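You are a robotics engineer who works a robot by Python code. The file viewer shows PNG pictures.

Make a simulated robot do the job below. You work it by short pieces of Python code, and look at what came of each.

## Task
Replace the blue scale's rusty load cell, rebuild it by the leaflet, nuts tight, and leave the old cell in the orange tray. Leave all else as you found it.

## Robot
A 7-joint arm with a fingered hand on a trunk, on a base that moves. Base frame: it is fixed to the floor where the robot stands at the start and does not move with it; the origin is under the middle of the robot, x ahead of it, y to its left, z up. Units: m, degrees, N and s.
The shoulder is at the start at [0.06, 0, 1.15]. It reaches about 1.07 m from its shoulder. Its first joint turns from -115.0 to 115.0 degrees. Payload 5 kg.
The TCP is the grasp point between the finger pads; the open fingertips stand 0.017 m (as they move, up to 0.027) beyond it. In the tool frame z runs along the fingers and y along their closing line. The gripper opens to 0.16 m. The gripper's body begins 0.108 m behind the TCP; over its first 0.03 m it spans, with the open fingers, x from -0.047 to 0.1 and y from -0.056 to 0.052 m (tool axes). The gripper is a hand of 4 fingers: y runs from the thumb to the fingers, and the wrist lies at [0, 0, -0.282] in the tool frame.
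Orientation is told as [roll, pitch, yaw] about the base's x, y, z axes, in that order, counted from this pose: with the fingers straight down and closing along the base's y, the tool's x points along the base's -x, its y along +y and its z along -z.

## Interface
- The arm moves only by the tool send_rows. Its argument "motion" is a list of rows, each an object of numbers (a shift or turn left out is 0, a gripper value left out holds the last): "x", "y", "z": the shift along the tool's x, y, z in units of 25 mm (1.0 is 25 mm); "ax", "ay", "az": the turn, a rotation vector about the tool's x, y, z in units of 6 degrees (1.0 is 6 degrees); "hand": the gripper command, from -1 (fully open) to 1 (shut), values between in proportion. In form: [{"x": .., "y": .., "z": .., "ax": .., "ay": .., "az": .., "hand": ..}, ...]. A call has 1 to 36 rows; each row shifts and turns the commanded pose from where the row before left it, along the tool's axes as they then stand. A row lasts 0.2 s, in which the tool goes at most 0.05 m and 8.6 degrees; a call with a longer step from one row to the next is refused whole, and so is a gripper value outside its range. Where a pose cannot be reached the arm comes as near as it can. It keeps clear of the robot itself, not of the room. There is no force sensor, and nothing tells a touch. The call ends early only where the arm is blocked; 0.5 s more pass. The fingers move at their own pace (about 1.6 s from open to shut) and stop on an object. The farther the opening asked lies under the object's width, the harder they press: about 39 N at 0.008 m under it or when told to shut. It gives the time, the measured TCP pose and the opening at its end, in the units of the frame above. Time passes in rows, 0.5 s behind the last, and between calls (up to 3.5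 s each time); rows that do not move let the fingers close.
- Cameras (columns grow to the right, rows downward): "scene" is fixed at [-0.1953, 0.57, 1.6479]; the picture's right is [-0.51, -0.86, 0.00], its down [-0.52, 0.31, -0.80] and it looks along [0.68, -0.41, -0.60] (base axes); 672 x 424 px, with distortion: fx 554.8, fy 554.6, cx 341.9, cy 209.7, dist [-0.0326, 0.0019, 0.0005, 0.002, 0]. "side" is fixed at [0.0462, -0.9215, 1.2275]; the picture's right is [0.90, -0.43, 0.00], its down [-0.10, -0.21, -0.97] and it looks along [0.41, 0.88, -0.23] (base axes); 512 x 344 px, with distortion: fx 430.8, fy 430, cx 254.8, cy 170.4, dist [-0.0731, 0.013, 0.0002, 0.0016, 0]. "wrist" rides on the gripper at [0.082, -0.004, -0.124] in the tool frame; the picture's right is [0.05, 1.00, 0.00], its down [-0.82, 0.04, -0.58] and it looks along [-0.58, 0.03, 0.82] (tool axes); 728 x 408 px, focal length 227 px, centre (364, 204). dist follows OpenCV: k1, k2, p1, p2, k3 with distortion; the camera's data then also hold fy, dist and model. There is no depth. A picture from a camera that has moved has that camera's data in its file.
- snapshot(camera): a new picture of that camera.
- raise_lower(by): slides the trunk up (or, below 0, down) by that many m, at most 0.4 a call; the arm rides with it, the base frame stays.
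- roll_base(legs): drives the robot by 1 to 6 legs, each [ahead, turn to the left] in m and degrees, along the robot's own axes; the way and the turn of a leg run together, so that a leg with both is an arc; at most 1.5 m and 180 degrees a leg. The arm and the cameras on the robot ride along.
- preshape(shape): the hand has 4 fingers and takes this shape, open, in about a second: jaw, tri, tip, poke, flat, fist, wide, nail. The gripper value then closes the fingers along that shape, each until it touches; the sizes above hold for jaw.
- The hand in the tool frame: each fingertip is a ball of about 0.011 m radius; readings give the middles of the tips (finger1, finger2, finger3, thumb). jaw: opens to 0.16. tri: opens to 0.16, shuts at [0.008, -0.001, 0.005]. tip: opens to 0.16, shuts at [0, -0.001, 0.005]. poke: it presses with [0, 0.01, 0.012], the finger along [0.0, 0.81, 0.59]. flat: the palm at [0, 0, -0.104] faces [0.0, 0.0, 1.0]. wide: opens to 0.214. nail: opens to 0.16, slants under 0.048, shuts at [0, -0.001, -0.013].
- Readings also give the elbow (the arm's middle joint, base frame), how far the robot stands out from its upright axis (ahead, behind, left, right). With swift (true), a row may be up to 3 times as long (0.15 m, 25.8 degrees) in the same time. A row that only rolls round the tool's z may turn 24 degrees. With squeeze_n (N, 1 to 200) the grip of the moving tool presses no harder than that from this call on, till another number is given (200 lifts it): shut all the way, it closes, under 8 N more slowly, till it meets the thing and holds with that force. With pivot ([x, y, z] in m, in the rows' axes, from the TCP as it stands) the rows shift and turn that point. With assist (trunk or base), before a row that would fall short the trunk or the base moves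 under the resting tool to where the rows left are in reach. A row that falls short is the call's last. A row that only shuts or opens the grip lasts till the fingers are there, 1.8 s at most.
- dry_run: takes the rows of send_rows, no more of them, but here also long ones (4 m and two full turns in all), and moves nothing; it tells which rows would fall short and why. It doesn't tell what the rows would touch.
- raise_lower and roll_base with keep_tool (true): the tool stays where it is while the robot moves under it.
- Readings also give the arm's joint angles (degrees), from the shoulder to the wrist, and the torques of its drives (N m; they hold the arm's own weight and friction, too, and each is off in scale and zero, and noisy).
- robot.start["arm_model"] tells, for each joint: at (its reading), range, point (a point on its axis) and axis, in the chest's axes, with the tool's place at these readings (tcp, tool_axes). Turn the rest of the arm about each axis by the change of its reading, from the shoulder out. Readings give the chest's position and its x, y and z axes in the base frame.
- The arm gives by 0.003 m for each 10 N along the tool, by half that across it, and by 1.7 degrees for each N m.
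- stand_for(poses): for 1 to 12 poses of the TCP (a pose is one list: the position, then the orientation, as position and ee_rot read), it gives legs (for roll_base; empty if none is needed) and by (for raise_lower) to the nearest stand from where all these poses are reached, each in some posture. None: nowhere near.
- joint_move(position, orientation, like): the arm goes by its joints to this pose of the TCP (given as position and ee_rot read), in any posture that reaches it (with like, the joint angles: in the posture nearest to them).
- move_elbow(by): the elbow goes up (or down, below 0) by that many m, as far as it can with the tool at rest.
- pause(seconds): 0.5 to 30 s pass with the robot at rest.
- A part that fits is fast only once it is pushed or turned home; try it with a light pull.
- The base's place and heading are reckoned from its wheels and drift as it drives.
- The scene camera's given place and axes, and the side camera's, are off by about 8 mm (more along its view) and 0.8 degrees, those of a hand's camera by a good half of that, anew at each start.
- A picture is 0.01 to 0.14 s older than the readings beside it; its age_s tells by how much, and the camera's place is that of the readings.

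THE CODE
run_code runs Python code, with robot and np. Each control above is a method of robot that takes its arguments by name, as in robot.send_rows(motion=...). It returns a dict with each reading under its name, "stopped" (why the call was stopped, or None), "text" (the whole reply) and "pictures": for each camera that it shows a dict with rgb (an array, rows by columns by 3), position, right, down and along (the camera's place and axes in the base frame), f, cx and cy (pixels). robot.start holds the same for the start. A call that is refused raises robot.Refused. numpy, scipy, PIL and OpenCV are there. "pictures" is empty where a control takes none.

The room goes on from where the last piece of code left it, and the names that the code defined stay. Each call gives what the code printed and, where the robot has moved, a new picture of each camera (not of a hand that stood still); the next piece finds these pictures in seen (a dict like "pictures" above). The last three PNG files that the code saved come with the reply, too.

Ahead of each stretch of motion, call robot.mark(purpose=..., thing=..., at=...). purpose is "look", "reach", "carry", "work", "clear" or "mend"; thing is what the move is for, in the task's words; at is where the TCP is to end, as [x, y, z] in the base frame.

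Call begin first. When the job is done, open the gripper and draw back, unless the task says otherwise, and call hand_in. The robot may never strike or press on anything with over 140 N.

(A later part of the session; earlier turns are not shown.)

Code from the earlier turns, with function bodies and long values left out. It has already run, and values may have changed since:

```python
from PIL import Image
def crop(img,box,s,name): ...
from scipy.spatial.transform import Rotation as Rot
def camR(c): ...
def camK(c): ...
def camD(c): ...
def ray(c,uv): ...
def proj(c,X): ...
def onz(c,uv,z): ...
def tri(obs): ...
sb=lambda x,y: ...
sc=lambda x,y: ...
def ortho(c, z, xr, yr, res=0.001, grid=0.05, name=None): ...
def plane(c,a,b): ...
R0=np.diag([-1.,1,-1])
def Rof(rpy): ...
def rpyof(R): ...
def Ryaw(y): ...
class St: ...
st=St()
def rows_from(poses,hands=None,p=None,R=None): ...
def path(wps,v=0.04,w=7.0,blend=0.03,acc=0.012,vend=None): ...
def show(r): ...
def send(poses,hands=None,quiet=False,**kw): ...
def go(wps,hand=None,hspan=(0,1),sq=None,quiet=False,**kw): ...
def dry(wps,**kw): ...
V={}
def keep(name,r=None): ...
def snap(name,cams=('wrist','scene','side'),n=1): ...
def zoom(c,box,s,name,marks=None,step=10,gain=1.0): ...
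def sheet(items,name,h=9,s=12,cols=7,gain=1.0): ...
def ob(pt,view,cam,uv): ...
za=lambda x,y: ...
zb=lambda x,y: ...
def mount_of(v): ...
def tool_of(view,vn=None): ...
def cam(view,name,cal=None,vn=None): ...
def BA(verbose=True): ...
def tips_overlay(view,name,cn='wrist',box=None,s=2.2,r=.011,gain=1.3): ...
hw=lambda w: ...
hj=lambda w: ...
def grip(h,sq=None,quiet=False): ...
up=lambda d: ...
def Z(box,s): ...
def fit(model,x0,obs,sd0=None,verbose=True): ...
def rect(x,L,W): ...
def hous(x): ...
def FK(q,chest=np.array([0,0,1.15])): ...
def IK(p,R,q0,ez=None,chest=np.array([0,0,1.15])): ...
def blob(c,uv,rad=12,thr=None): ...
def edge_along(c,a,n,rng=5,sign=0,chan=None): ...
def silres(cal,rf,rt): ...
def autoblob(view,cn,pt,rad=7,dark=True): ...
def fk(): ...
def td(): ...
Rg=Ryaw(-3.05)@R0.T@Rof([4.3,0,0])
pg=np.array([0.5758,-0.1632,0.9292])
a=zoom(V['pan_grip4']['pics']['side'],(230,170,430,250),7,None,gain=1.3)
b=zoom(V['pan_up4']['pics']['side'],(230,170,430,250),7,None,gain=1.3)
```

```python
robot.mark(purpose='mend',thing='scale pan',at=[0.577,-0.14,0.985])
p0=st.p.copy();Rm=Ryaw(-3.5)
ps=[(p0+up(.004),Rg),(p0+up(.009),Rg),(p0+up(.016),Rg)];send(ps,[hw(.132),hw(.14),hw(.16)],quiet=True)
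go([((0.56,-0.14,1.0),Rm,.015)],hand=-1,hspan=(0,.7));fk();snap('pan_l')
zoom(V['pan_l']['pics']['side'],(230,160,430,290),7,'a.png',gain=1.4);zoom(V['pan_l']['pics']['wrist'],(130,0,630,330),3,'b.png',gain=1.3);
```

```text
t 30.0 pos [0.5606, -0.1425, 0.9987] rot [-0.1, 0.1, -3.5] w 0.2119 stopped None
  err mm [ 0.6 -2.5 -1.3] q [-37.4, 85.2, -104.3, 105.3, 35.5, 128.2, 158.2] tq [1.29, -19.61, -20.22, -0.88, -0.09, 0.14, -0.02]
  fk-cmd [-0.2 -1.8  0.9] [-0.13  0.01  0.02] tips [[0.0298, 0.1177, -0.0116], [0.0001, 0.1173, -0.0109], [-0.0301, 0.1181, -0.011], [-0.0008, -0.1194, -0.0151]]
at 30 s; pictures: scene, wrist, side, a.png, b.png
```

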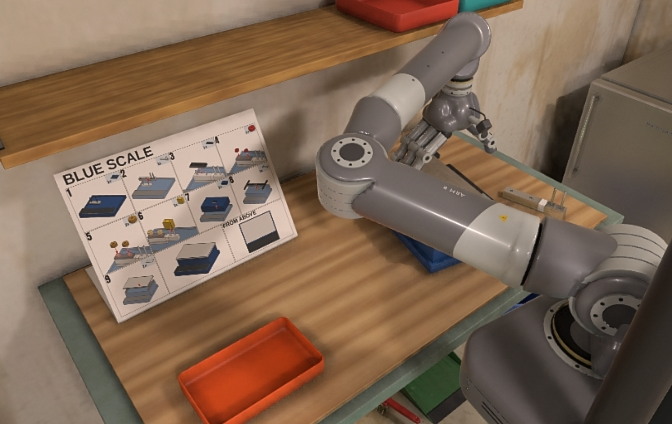

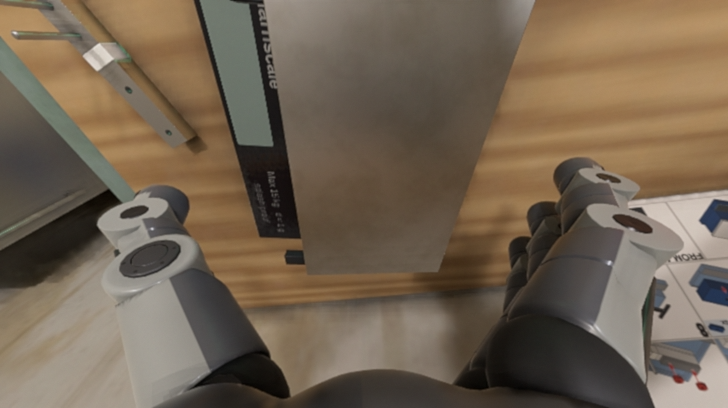

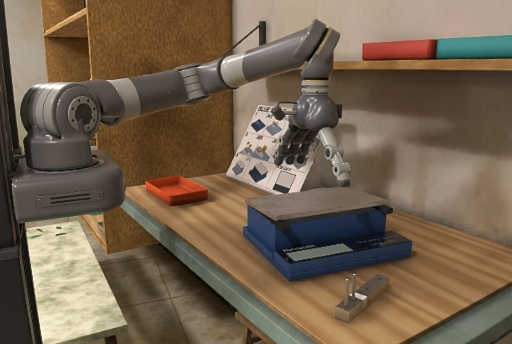

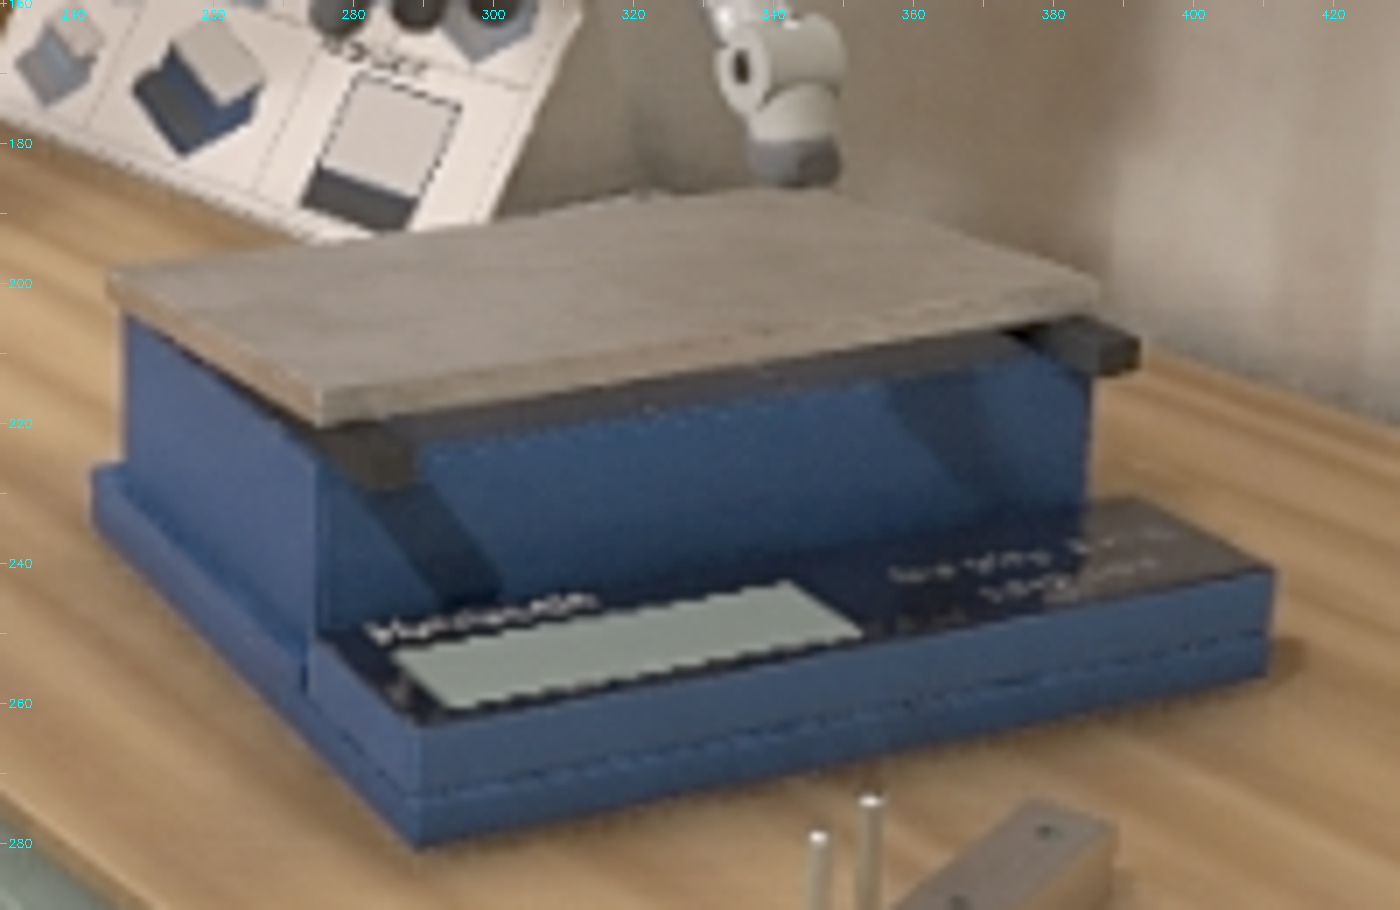

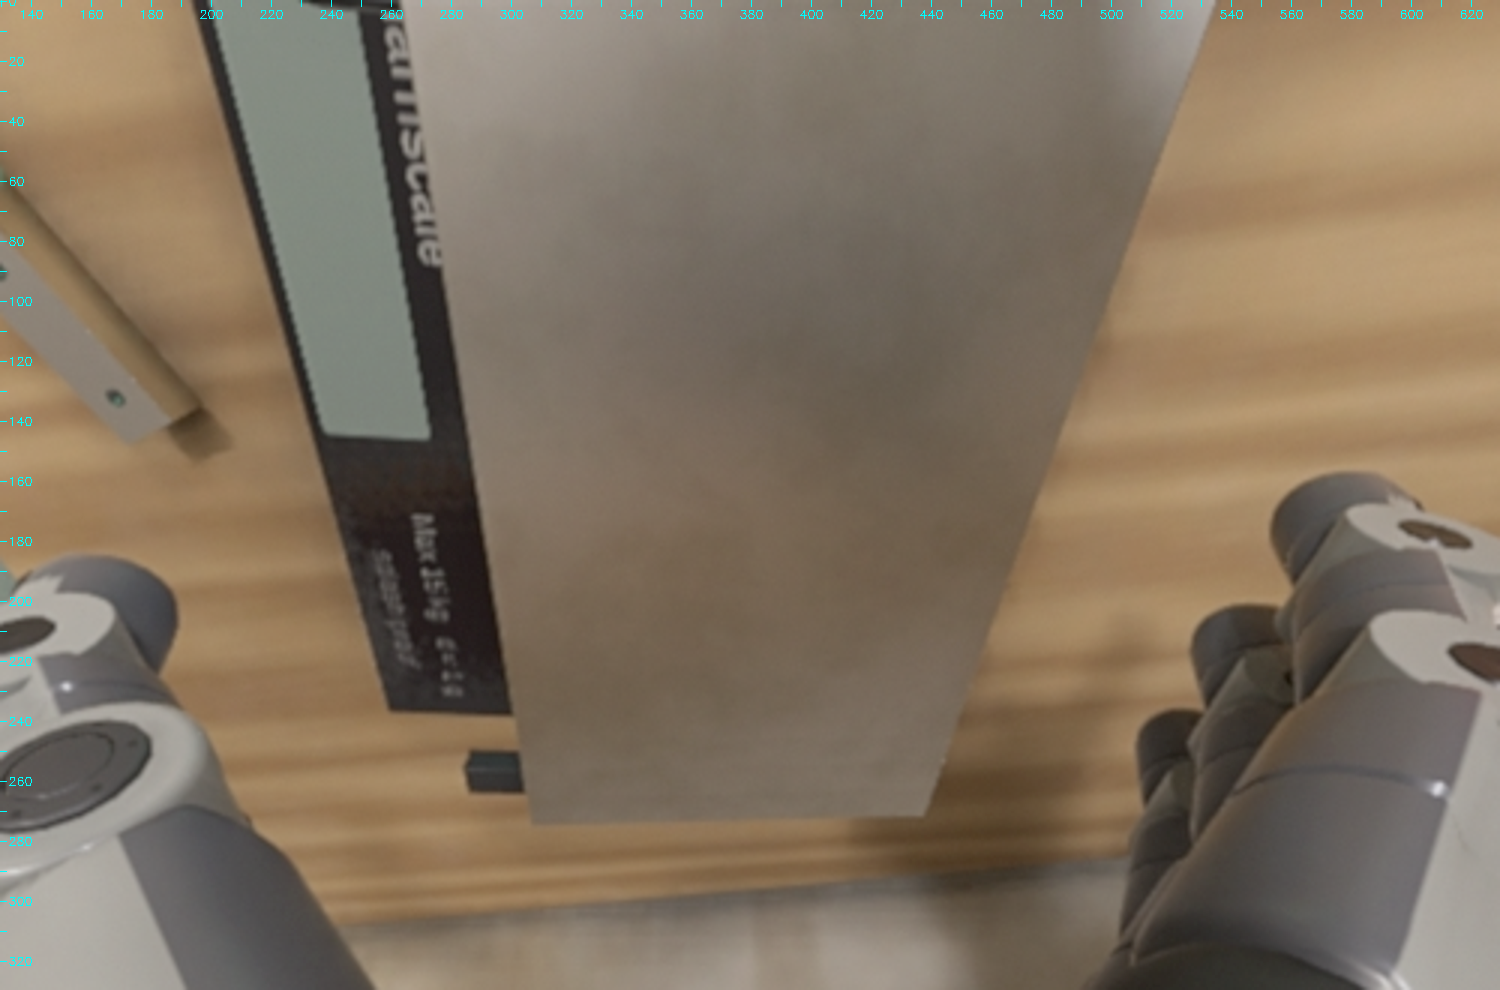

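```python
zs=Z((230,160),7);zw=Z((130,0),3)
o=[('-+','pan_l','side',zs(107,275)),('--','pan_l','side',zs(324,392)),('+-','pan_l','side',zs(1098,282)),('++','pan_l','side',zs(805,184)),('+-','pan_l','wrist',zw(532,826)),('++','pan_l','wrist',zw(924,816))]
xp=fit(lambda x:rect(x,.28,.17),[.58,-.15,.936,0,0,-4],o);m=rect(xp,.28,.17);print(m)
Rs=Rot.from_euler('z',-4.0,degrees=True).as_matrix();C=np.array([0.579,-0.1267,0])
print({k:Rs.T@(v-C) for k,v in m.items()})
w=cam('pan_l','wrist');s_=cam('pan_l','side')
for a,b in [((468,793),(1140,337)),((464,770),(1098,345)),((470,751),(1098,375))]:
    X,e=tri([(w,zw(*a)),(s_,zs(*b))]);print(X,e,Rs.T@(X-C))
zoom(w,(130,0,630,330),3,'b.png',proj(w,list(m.values())+[(m['--']+m['+-'])/2,(m['-+']+m['++'])/2]),gain=1.3);
zoom(V['pan_l']['pics']['wrist'],(620,180,728,408),6,'a.png',gain=1.3);
```

```text
x [ 0.5787 -0.1237  0.9363 -3.6371 -0.0675 -2.8395] 
sd [0.0006 0.0007 0.0005 0.237  0.165  0.2255] 
res [ 0.5 -0.2 -0.1  0.2  0.1 -0.3 -0.4  0.4 -0.1 -0.1  0.1  0.1]
{'--': array([ 0.4347, -0.2015,  0.9415]), '-+': array([ 0.4431, -0.0321,  0.9307]), '+-': array([ 0.7143, -0.2154,  0.9419]), '++': array([ 0.7228, -0.0459,  0.9311])}
{'--': array([-0.1387, -0.0847,  0.9415]), '-+': array([-0.1422,  0.0849,  0.9307]), '+-': array([ 0.1412, -0.079 ,  0.9419]), '++': array([0.1378, 0.0906, 0.9311])}
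[ 0.7066 -0.2437  0.9313] [0.0003, 0.0003] [ 0.1354 -0.1078  0.9313]
[ 0.6913 -0.242   0.931 ] [0.0005, 0.0005] [ 0.1201 -0.1072  0.931 ]
[ 0.6914 -0.2426  0.9209] [0.0001, 0.0001] [ 0.1202 -0.1077  0.9209]
at 30 s; pictures: b.png, a.png
```

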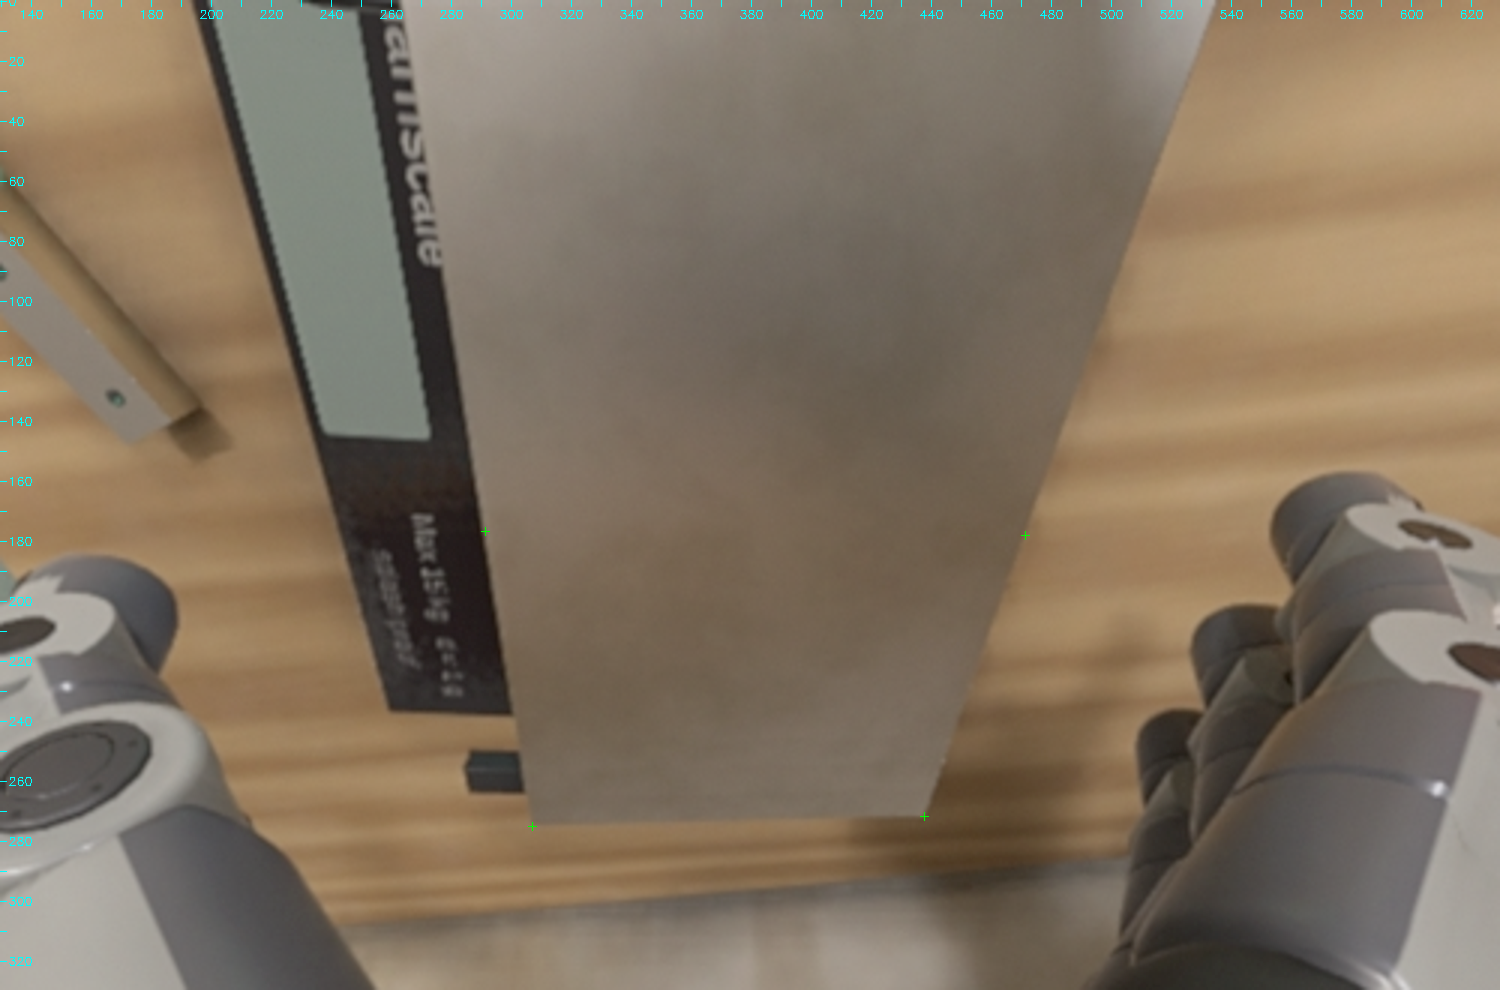

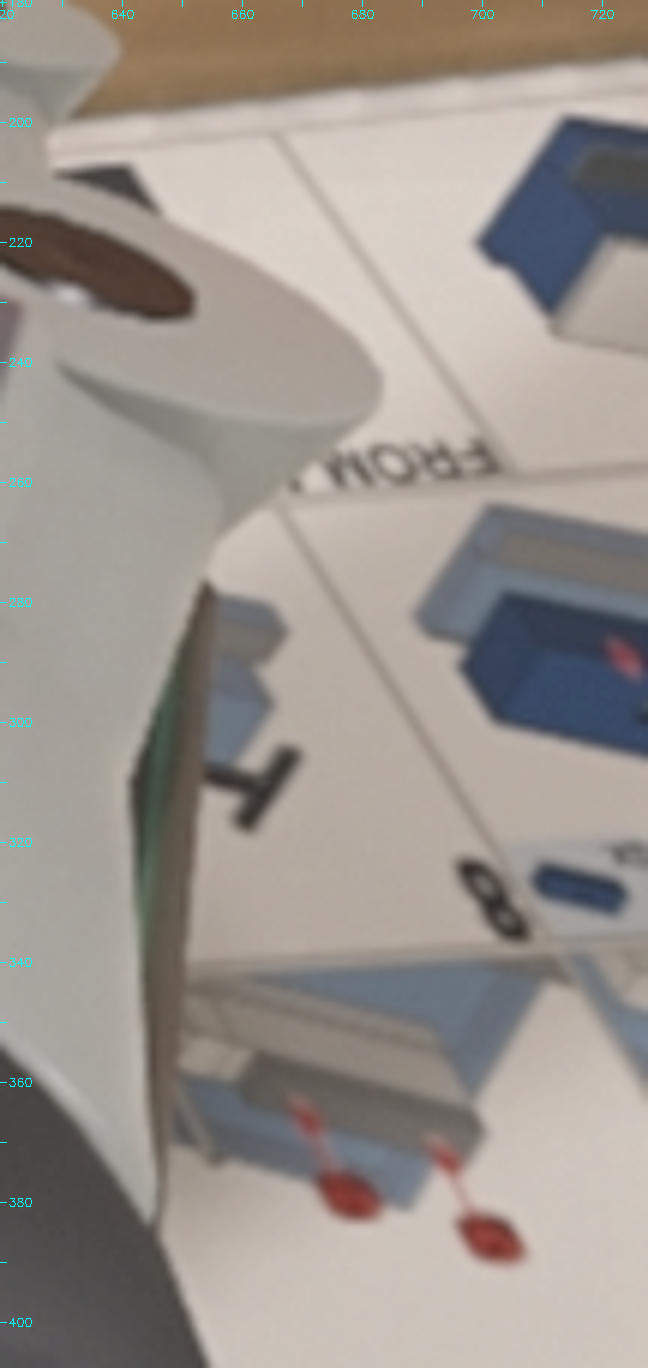

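```python
Rg=Ryaw(-2.85)@R0.T@Rof([-1.0,0,0]);pg=np.array([0.5790,-0.1222,0.9222])
robot.mark(purpose='reach',thing='scale pan',at=pg.tolist())
go([(pg+up(.035),Rg,.02),(pg+up(.001),Rg,.012)],hand=hw(.190),hspan=(0,.6));fk();td()
send([(pg+up(.001-.001*(i+1)/6),Rg) for i in range(6)],[1]*6,squeeze_n=35);fk();td();snap('pan_grip5')
robot.mark(purpose='carry',thing='scale pan',at=[0.389,0.40,0.875])
go([(pg+up(.009),Rg,.004)]);fk();td();snap('pan_up5')
a=zoom(V['pan_grip5']['pics']['side'],(230,170,430,250),7,None,gain=1.3);b=zoom(V['pan_up5']['pics']['side'],(230,170,430,250),7,None,gain=1.3);Image.fromarray(np.vstack([a,b])).save('a.png')
```

```text
t 31.7 pos [0.5786, -0.1232, 0.9217] rot [-0.8, 0.0, -3.0] w 0.1889 stopped None
  err mm [-0.4 -1.  -1.5] q [-39.2, 95.5, -101.6, 105.6, 46.5, 127.4, 161.9] tq [1.53, -20.06, -20.46, 0.87, 0.09, -0.15, -0.13]
  fk-cmd [-1.  -1.5  0.5] [ 0.11 -0.   -0.05] tips [[0.0302, 0.1047, -0.0031], [-0.0002, 0.1058, -0.0025], [-0.03, 0.1058, -0.0039], [-0.0006, -0.108, -0.0061]]
  tipdist 0.2134 fing [ 0.1054 -0.0032] thumb [-0.108  -0.0061]
t 33.8 pos [0.5776, -0.1249, 0.9267] rot [-1.6, -0.1, -3.0] w 0.178 stopped None
  err mm [-1.4 -2.7  4.5] q [-39.4, 95.7, -102.1, 105.6, 46.4, 127.2, 162.2] tq [0.37, -18.04, -13.91, -0.02, 0.57, 1.2, -0.08]
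  fk-cmd [-0.6 -2.2  4.1] [-0.6  -0.05 -0.03] tips [[0.0304, 0.0968, 0.002], [0.0001, 0.0962, 0.0021], [-0.0295, 0.097, 0.0024], [0.0001, -0.0942, 0.0018]]
  tipdist 0.1909 fing [0.0967 0.0022] thumb [-0.0942  0.0018]
t 34.7 pos [0.5789, -0.1229, 0.9299] rot [-0.9, -0.1, -2.8] w 0.169 stopped None
  err mm [-0.1 -0.7 -1.3] q [-39.2, 94.7, -101.9, 105.4, 45.7, 127.5, 161.9] tq [1.07, -21.22, -22.18, 0.56, -0.02, 0.08, -0.09]
  fk-cmd [-0.2 -0.7 -0.8] [ 0.14 -0.09 -0.06] tips [[0.0302, 0.0955, 0.0018], [-0.0005, 0.0958, 0.0017], [-0.0295, 0.096, 0.0026], [-0.0002, -0.0945, 0.0011]]
  tipdist 0.1903 fing [0.0958 0.002 ] thumb [-0.0945  0.0011]
at 35 s; pictures: scene, wrist, side, a.png
```

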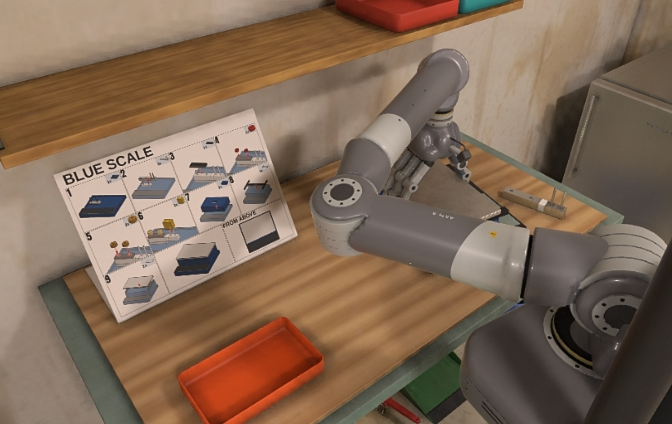

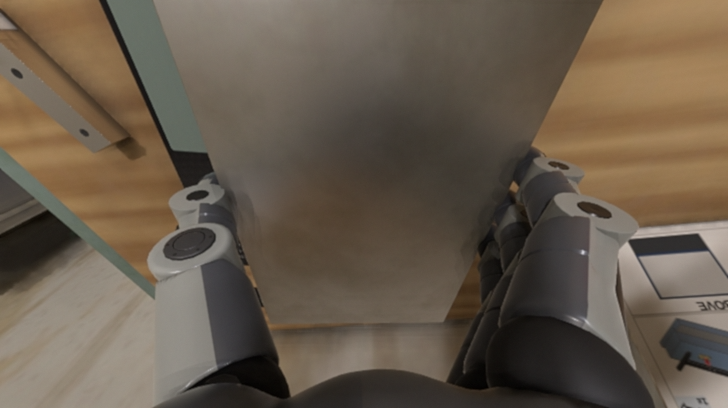

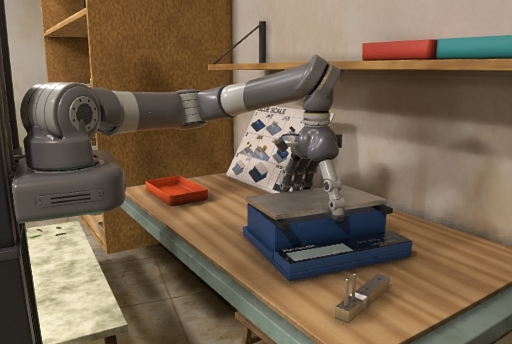

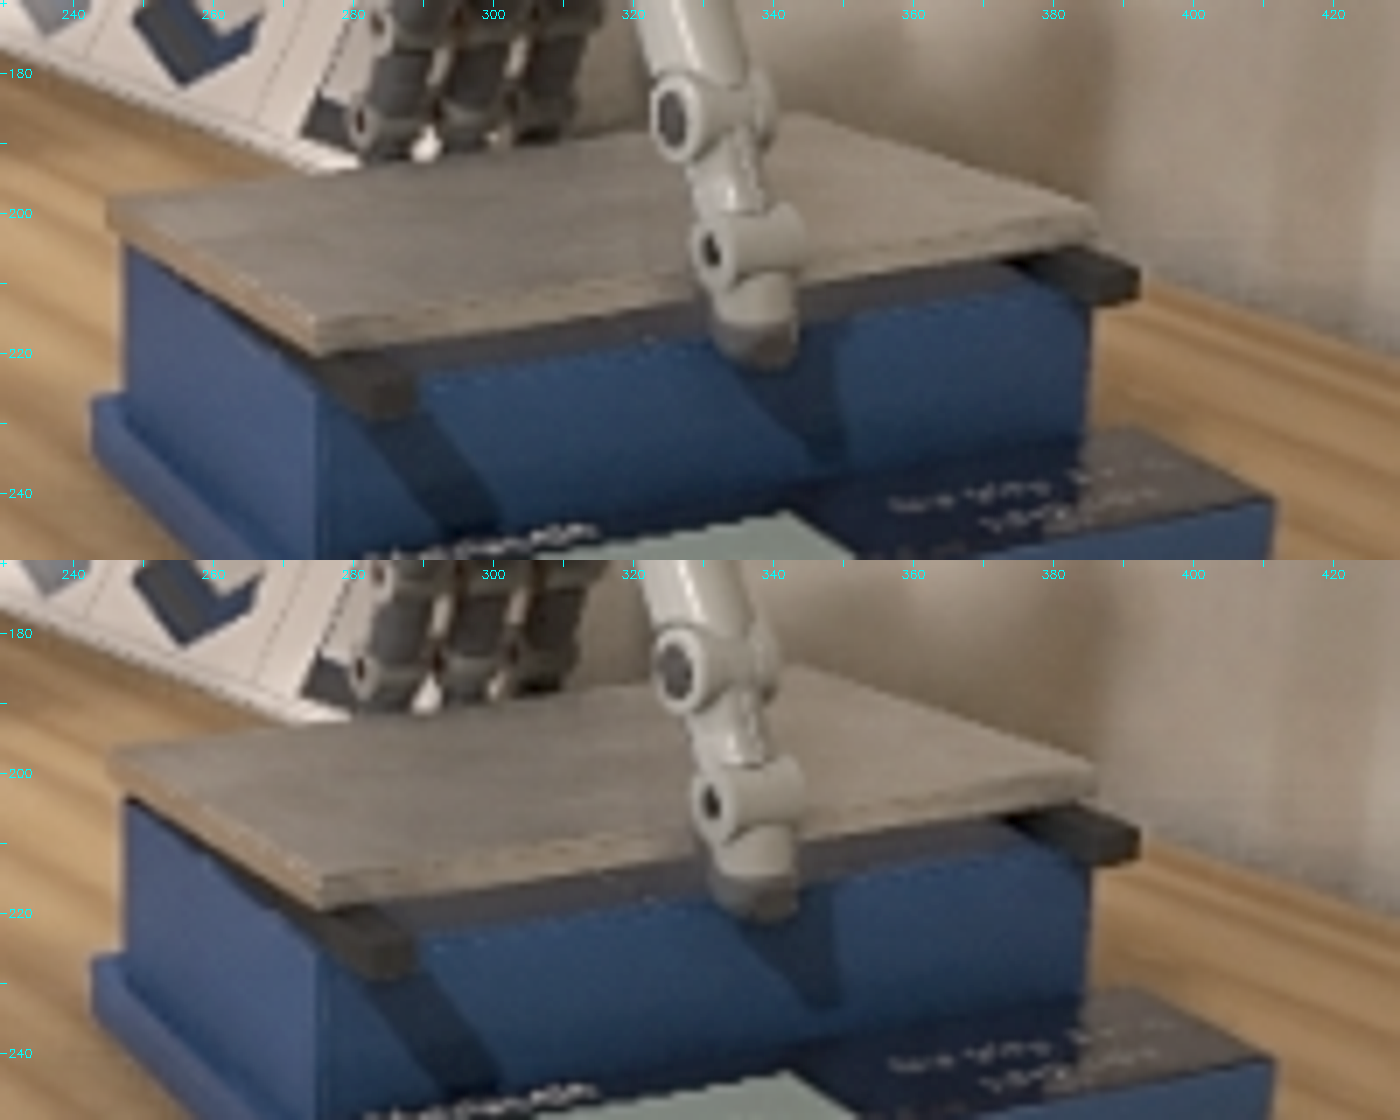

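```python
go([(pg+up(.03),Rg,.01)]);fk();td();snap('pan_up6')
def panedges(vw):
    c=V[vw]['pics']['wrist'];out=[]
    for a,n in [((192,110),(1,0)),((165,30),(1,0)),((550,110),(1,0)),((585,30),(1,0)),((300,322),(0,1)),((420,322),(0,1))]:
        q,g=edge_along(c,np.array(a,float),np.array(n,float),9);out.append(round(float(q@n),1))
    return out
for v in ['pan_grip5','pan_up5','pan_up6']: print(v,panedges(v))
zoom(V['pan_up6']['pics']['side'],(230,150,430,270),7,'a.png',gain=1.4);
```

```text
t 35.8 pos [0.58, -0.123, 0.9517] rot [-0.8, -0.1, -2.8] w 0.1743 stopped None
  err mm [ 1.  -0.8 -0.5] q [-39.0, 91.8, -102.9, 104.7, 42.5, 127.9, 161.6] tq [0.69, -21.06, -23.13, 0.14, -0.06, 0.02, -0.06]
  fk-cmd [ 0.1 -0.8  1.9] [ 0.16 -0.11 -0.12] tips [[0.0301, 0.0959, 0.003], [0.0006, 0.0967, 0.0026], [-0.0295, 0.096, 0.0026], [-0.0002, -0.0945, 0.0011]]
  tipdist 0.1907 fing [0.0962 0.0027] thumb [-0.0945  0.0011]
pan_grip5 [191.3, 163.1, 549.3, 589.4, 328.6, 322.5]
pan_up5 [191.4, 163.1, 548.1, 587.8, 327.4, 322.4]
pan_up6 [194.1, 166.4, 544.6, 583.2, 327.3, 322.3]
at 36 s; pictures: scene, wrist, side, a.png
```

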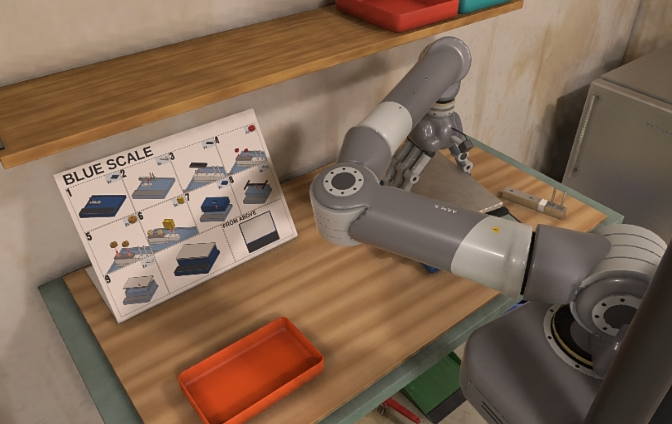

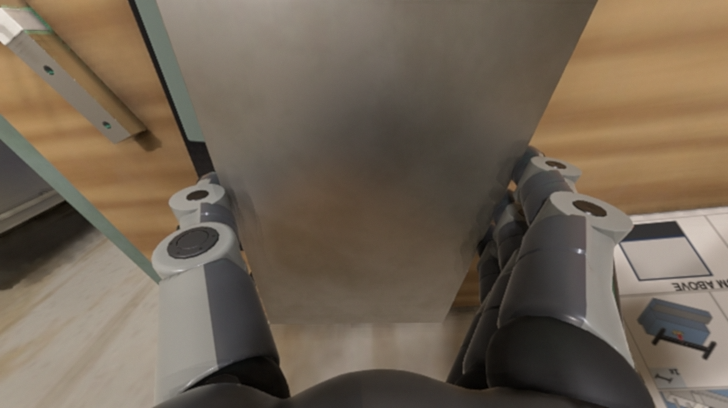

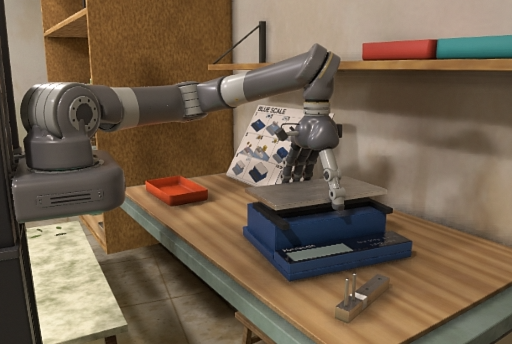

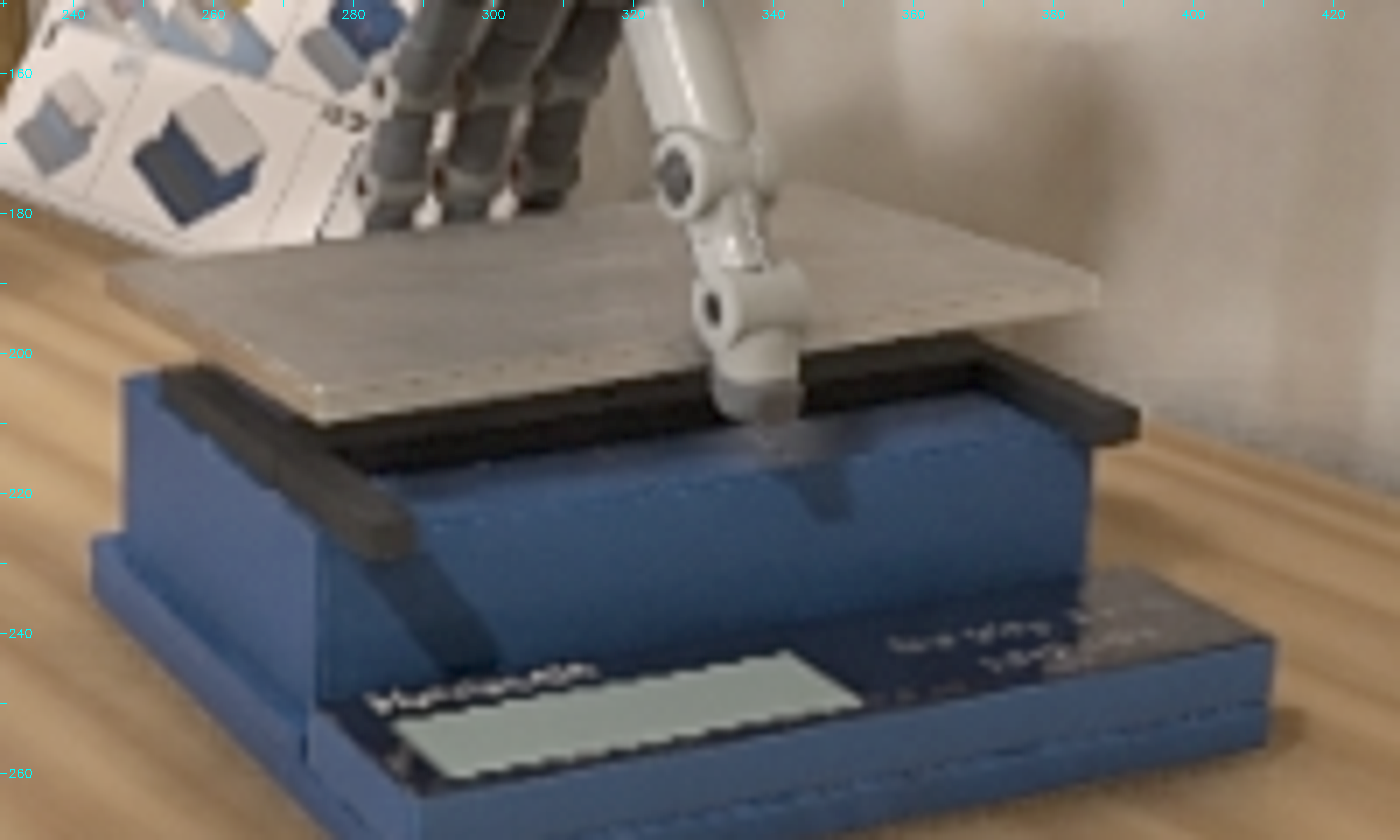

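```python
r=snap('pan_up7',cams=('wrist',));e6=np.array(panedges('pan_up6'));e7=np.array(panedges('pan_up7'));print(r['clock'],e7)
creep=(e6[2]-e6[0])-(e7[2]-e7[0]);print('creep px',creep)
RT=Ryaw(98)@R0.T@Rof([2.6,0,0]);pT=np.array([0.386,0.401,0.866])
if creep<4:
    go([((0.575,-0.11,0.975),Rg,.02),((0.49,0.15,0.975),Ryaw(48)@R0.T@Rof([1,0,0]),.045),(pT+up(.055),RT,.045),(pT+up(.008),RT,.02)],w=7.5,blend=.05);fk();td();snap('pan_t0');print(panedges('pan_t0'))
else:
    go([(pg+up(.003),Rg,.015)]);fk();td()
```

```text
Traceback (most recent call last):
  File "code30", line 2, in <module>
    r=snap('pan_up7',cams=('wrist',));e6=np.array(panedges('pan_up6'));e7=np.array(panedges('pan_up7'));print(r['clock'],e7)
                                                                                                              ~^^^^^^^^^
KeyError: 'clock'
at 36 s; pictures: none, as the robot has not moved
```

```python
r=snap('pan_up7',cams=('wrist',));e6=np.array(panedges('pan_up6'));e7=np.array(panedges('pan_up7'));print(e7)
creep=(e6[2]-e6[0])-(e7[2]-e7[0]);print('creep px',creep)
RT=Ryaw(98)@R0.T@Rof([2.6,0,0]);pT=np.array([0.386,0.401,0.866])
if creep<4:
    go([((0.575,-0.11,0.975),Rg,.02),((0.49,0.15,0.975),Ryaw(48)@R0.T@Rof([1,0,0]),.045),(pT+up(.055),RT,.045),(pT+up(.008),RT,.02)],w=7.5,blend=.05);fk();td();snap('pan_t0');print(panedges('pan_t0'))
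else:
    go([(pg+up(.003),Rg,.015)]);fk();td()
```

```text
[193.4 166.5 544.6 583.1 330.  322.4]
creep px -0.7000000000000455
t 40.2 pos [0.3864, 0.4007, 0.8724] rot [2.4, 0.0, 97.7] w 0.1731 stopped None
  err mm [ 0.4 -0.3 -1.6] q [-104.1, 92.3, -92.6, 107.6, 51.3, 117.8, 129.2] tq [0.61, -20.65, -23.33, 0.26, -0.06, -0.08, -0.13]
  fk-cmd [-0.2 -1.5  1.7] [-0.03 -0.06 -0.29] tips [[0.0306, 0.0954, 0.0037], [-0.0002, 0.0951, 0.0028], [-0.03, 0.0947, 0.0026], [-0.0003, -0.096, 0.0012]]
  tipdist 0.1911 fing [0.0951 0.003 ] thumb [-0.096   0.0012]
[191.0, 161.5, 554.8, 581.7, 321.6, 329.4]
at 40 s; pictures: scene, wrist, side
```

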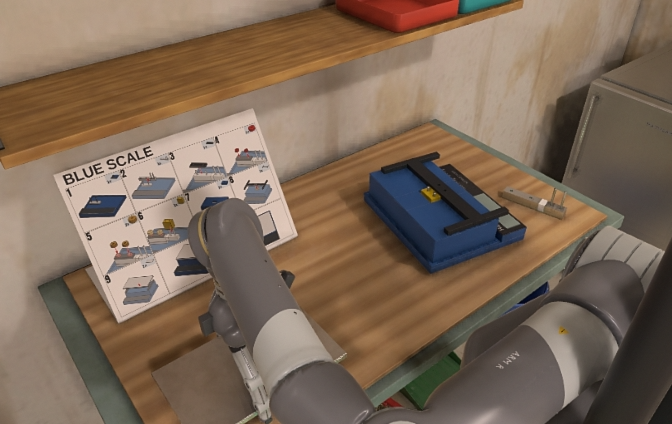

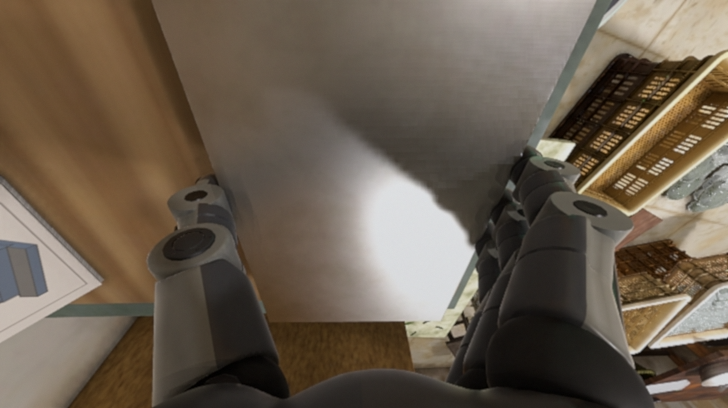

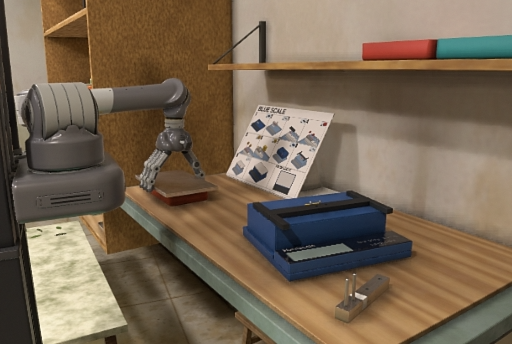

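```python
go([(pT+up(.0005),RT,.004)]);fk();td();snap('pan_t1')
robot.mark(purpose='clear',thing='scale pan',at=(pT+up(.06)).tolist())
grip(hw(.196));fk();snap('pan_t2')
a=zoom(V['pan_t1']['pics']['side'],(120,140,240,215),10,None,gain=1.4);b=zoom(V['pan_t2']['pics']['side'],(120,140,240,215),10,None,gain=1.4);Image.fromarray(np.vstack([a,b])).save('a.png')
zoom(V['pan_t2']['pics']['scene'],(355,140,535,280),8,'b.png',gain=1.4);zoom(V['pan_t2']['pics']['side'],(235,180,415,260),8,'c.png',gain=1.4);
```

```text
t 40.8 pos [0.3869, 0.3998, 0.8651] rot [2.6, 0.0, 97.7] w 0.1731 stopped None
  err mm [ 0.9 -1.2 -1.4] q [-104.1, 93.0, -92.3, 107.4, 52.2, 117.6, 129.5] tq [0.3, -20.36, -23.39, 0.54, 0.0, -0.02, -0.05]
  fk-cmd [ 0.1 -0.1  3.2] [-0.08 -0.06 -0.25] tips [[0.0306, 0.0954, 0.0037], [-0.0002, 0.0951, 0.0028], [-0.03, 0.0947, 0.0026], [-0.0003, -0.096, 0.0012]]
  tipdist 0.1911 fing [0.0951 0.003 ] thumb [-0.096   0.0012]
t 42.0 pos [0.3855, 0.3992, 0.867] rot [2.5, 0.0, 97.6] w 0.1985 stopped None
  err mm [-0.5 -1.8  0.5] q [-104.1, 93.0, -92.3, 107.5, 52.2, 117.6, 129.4] tq [1.14, -19.16, -20.54, 0.59, -0.02, -0.01, -0.06]
  tips [[0.0293, 0.1061, -0.0046], [-0.0002, 0.1074, -0.0049], [-0.0298, 0.1071, -0.005], [0.0, -0.1102, -0.0084]]
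  fk-cmd [ 0.1 -0.8  3.2] [-0.08 -0.07 -0.25] tips [[0.0293, 0.1061, -0.0046], [-0.0002, 0.1074, -0.0049], [-0.0298, 0.1071, -0.005], [0.0, -0.1102, -0.0084]]
at 42 s; pictures: scene, wrist, side, a.png, b.png, c.png
```

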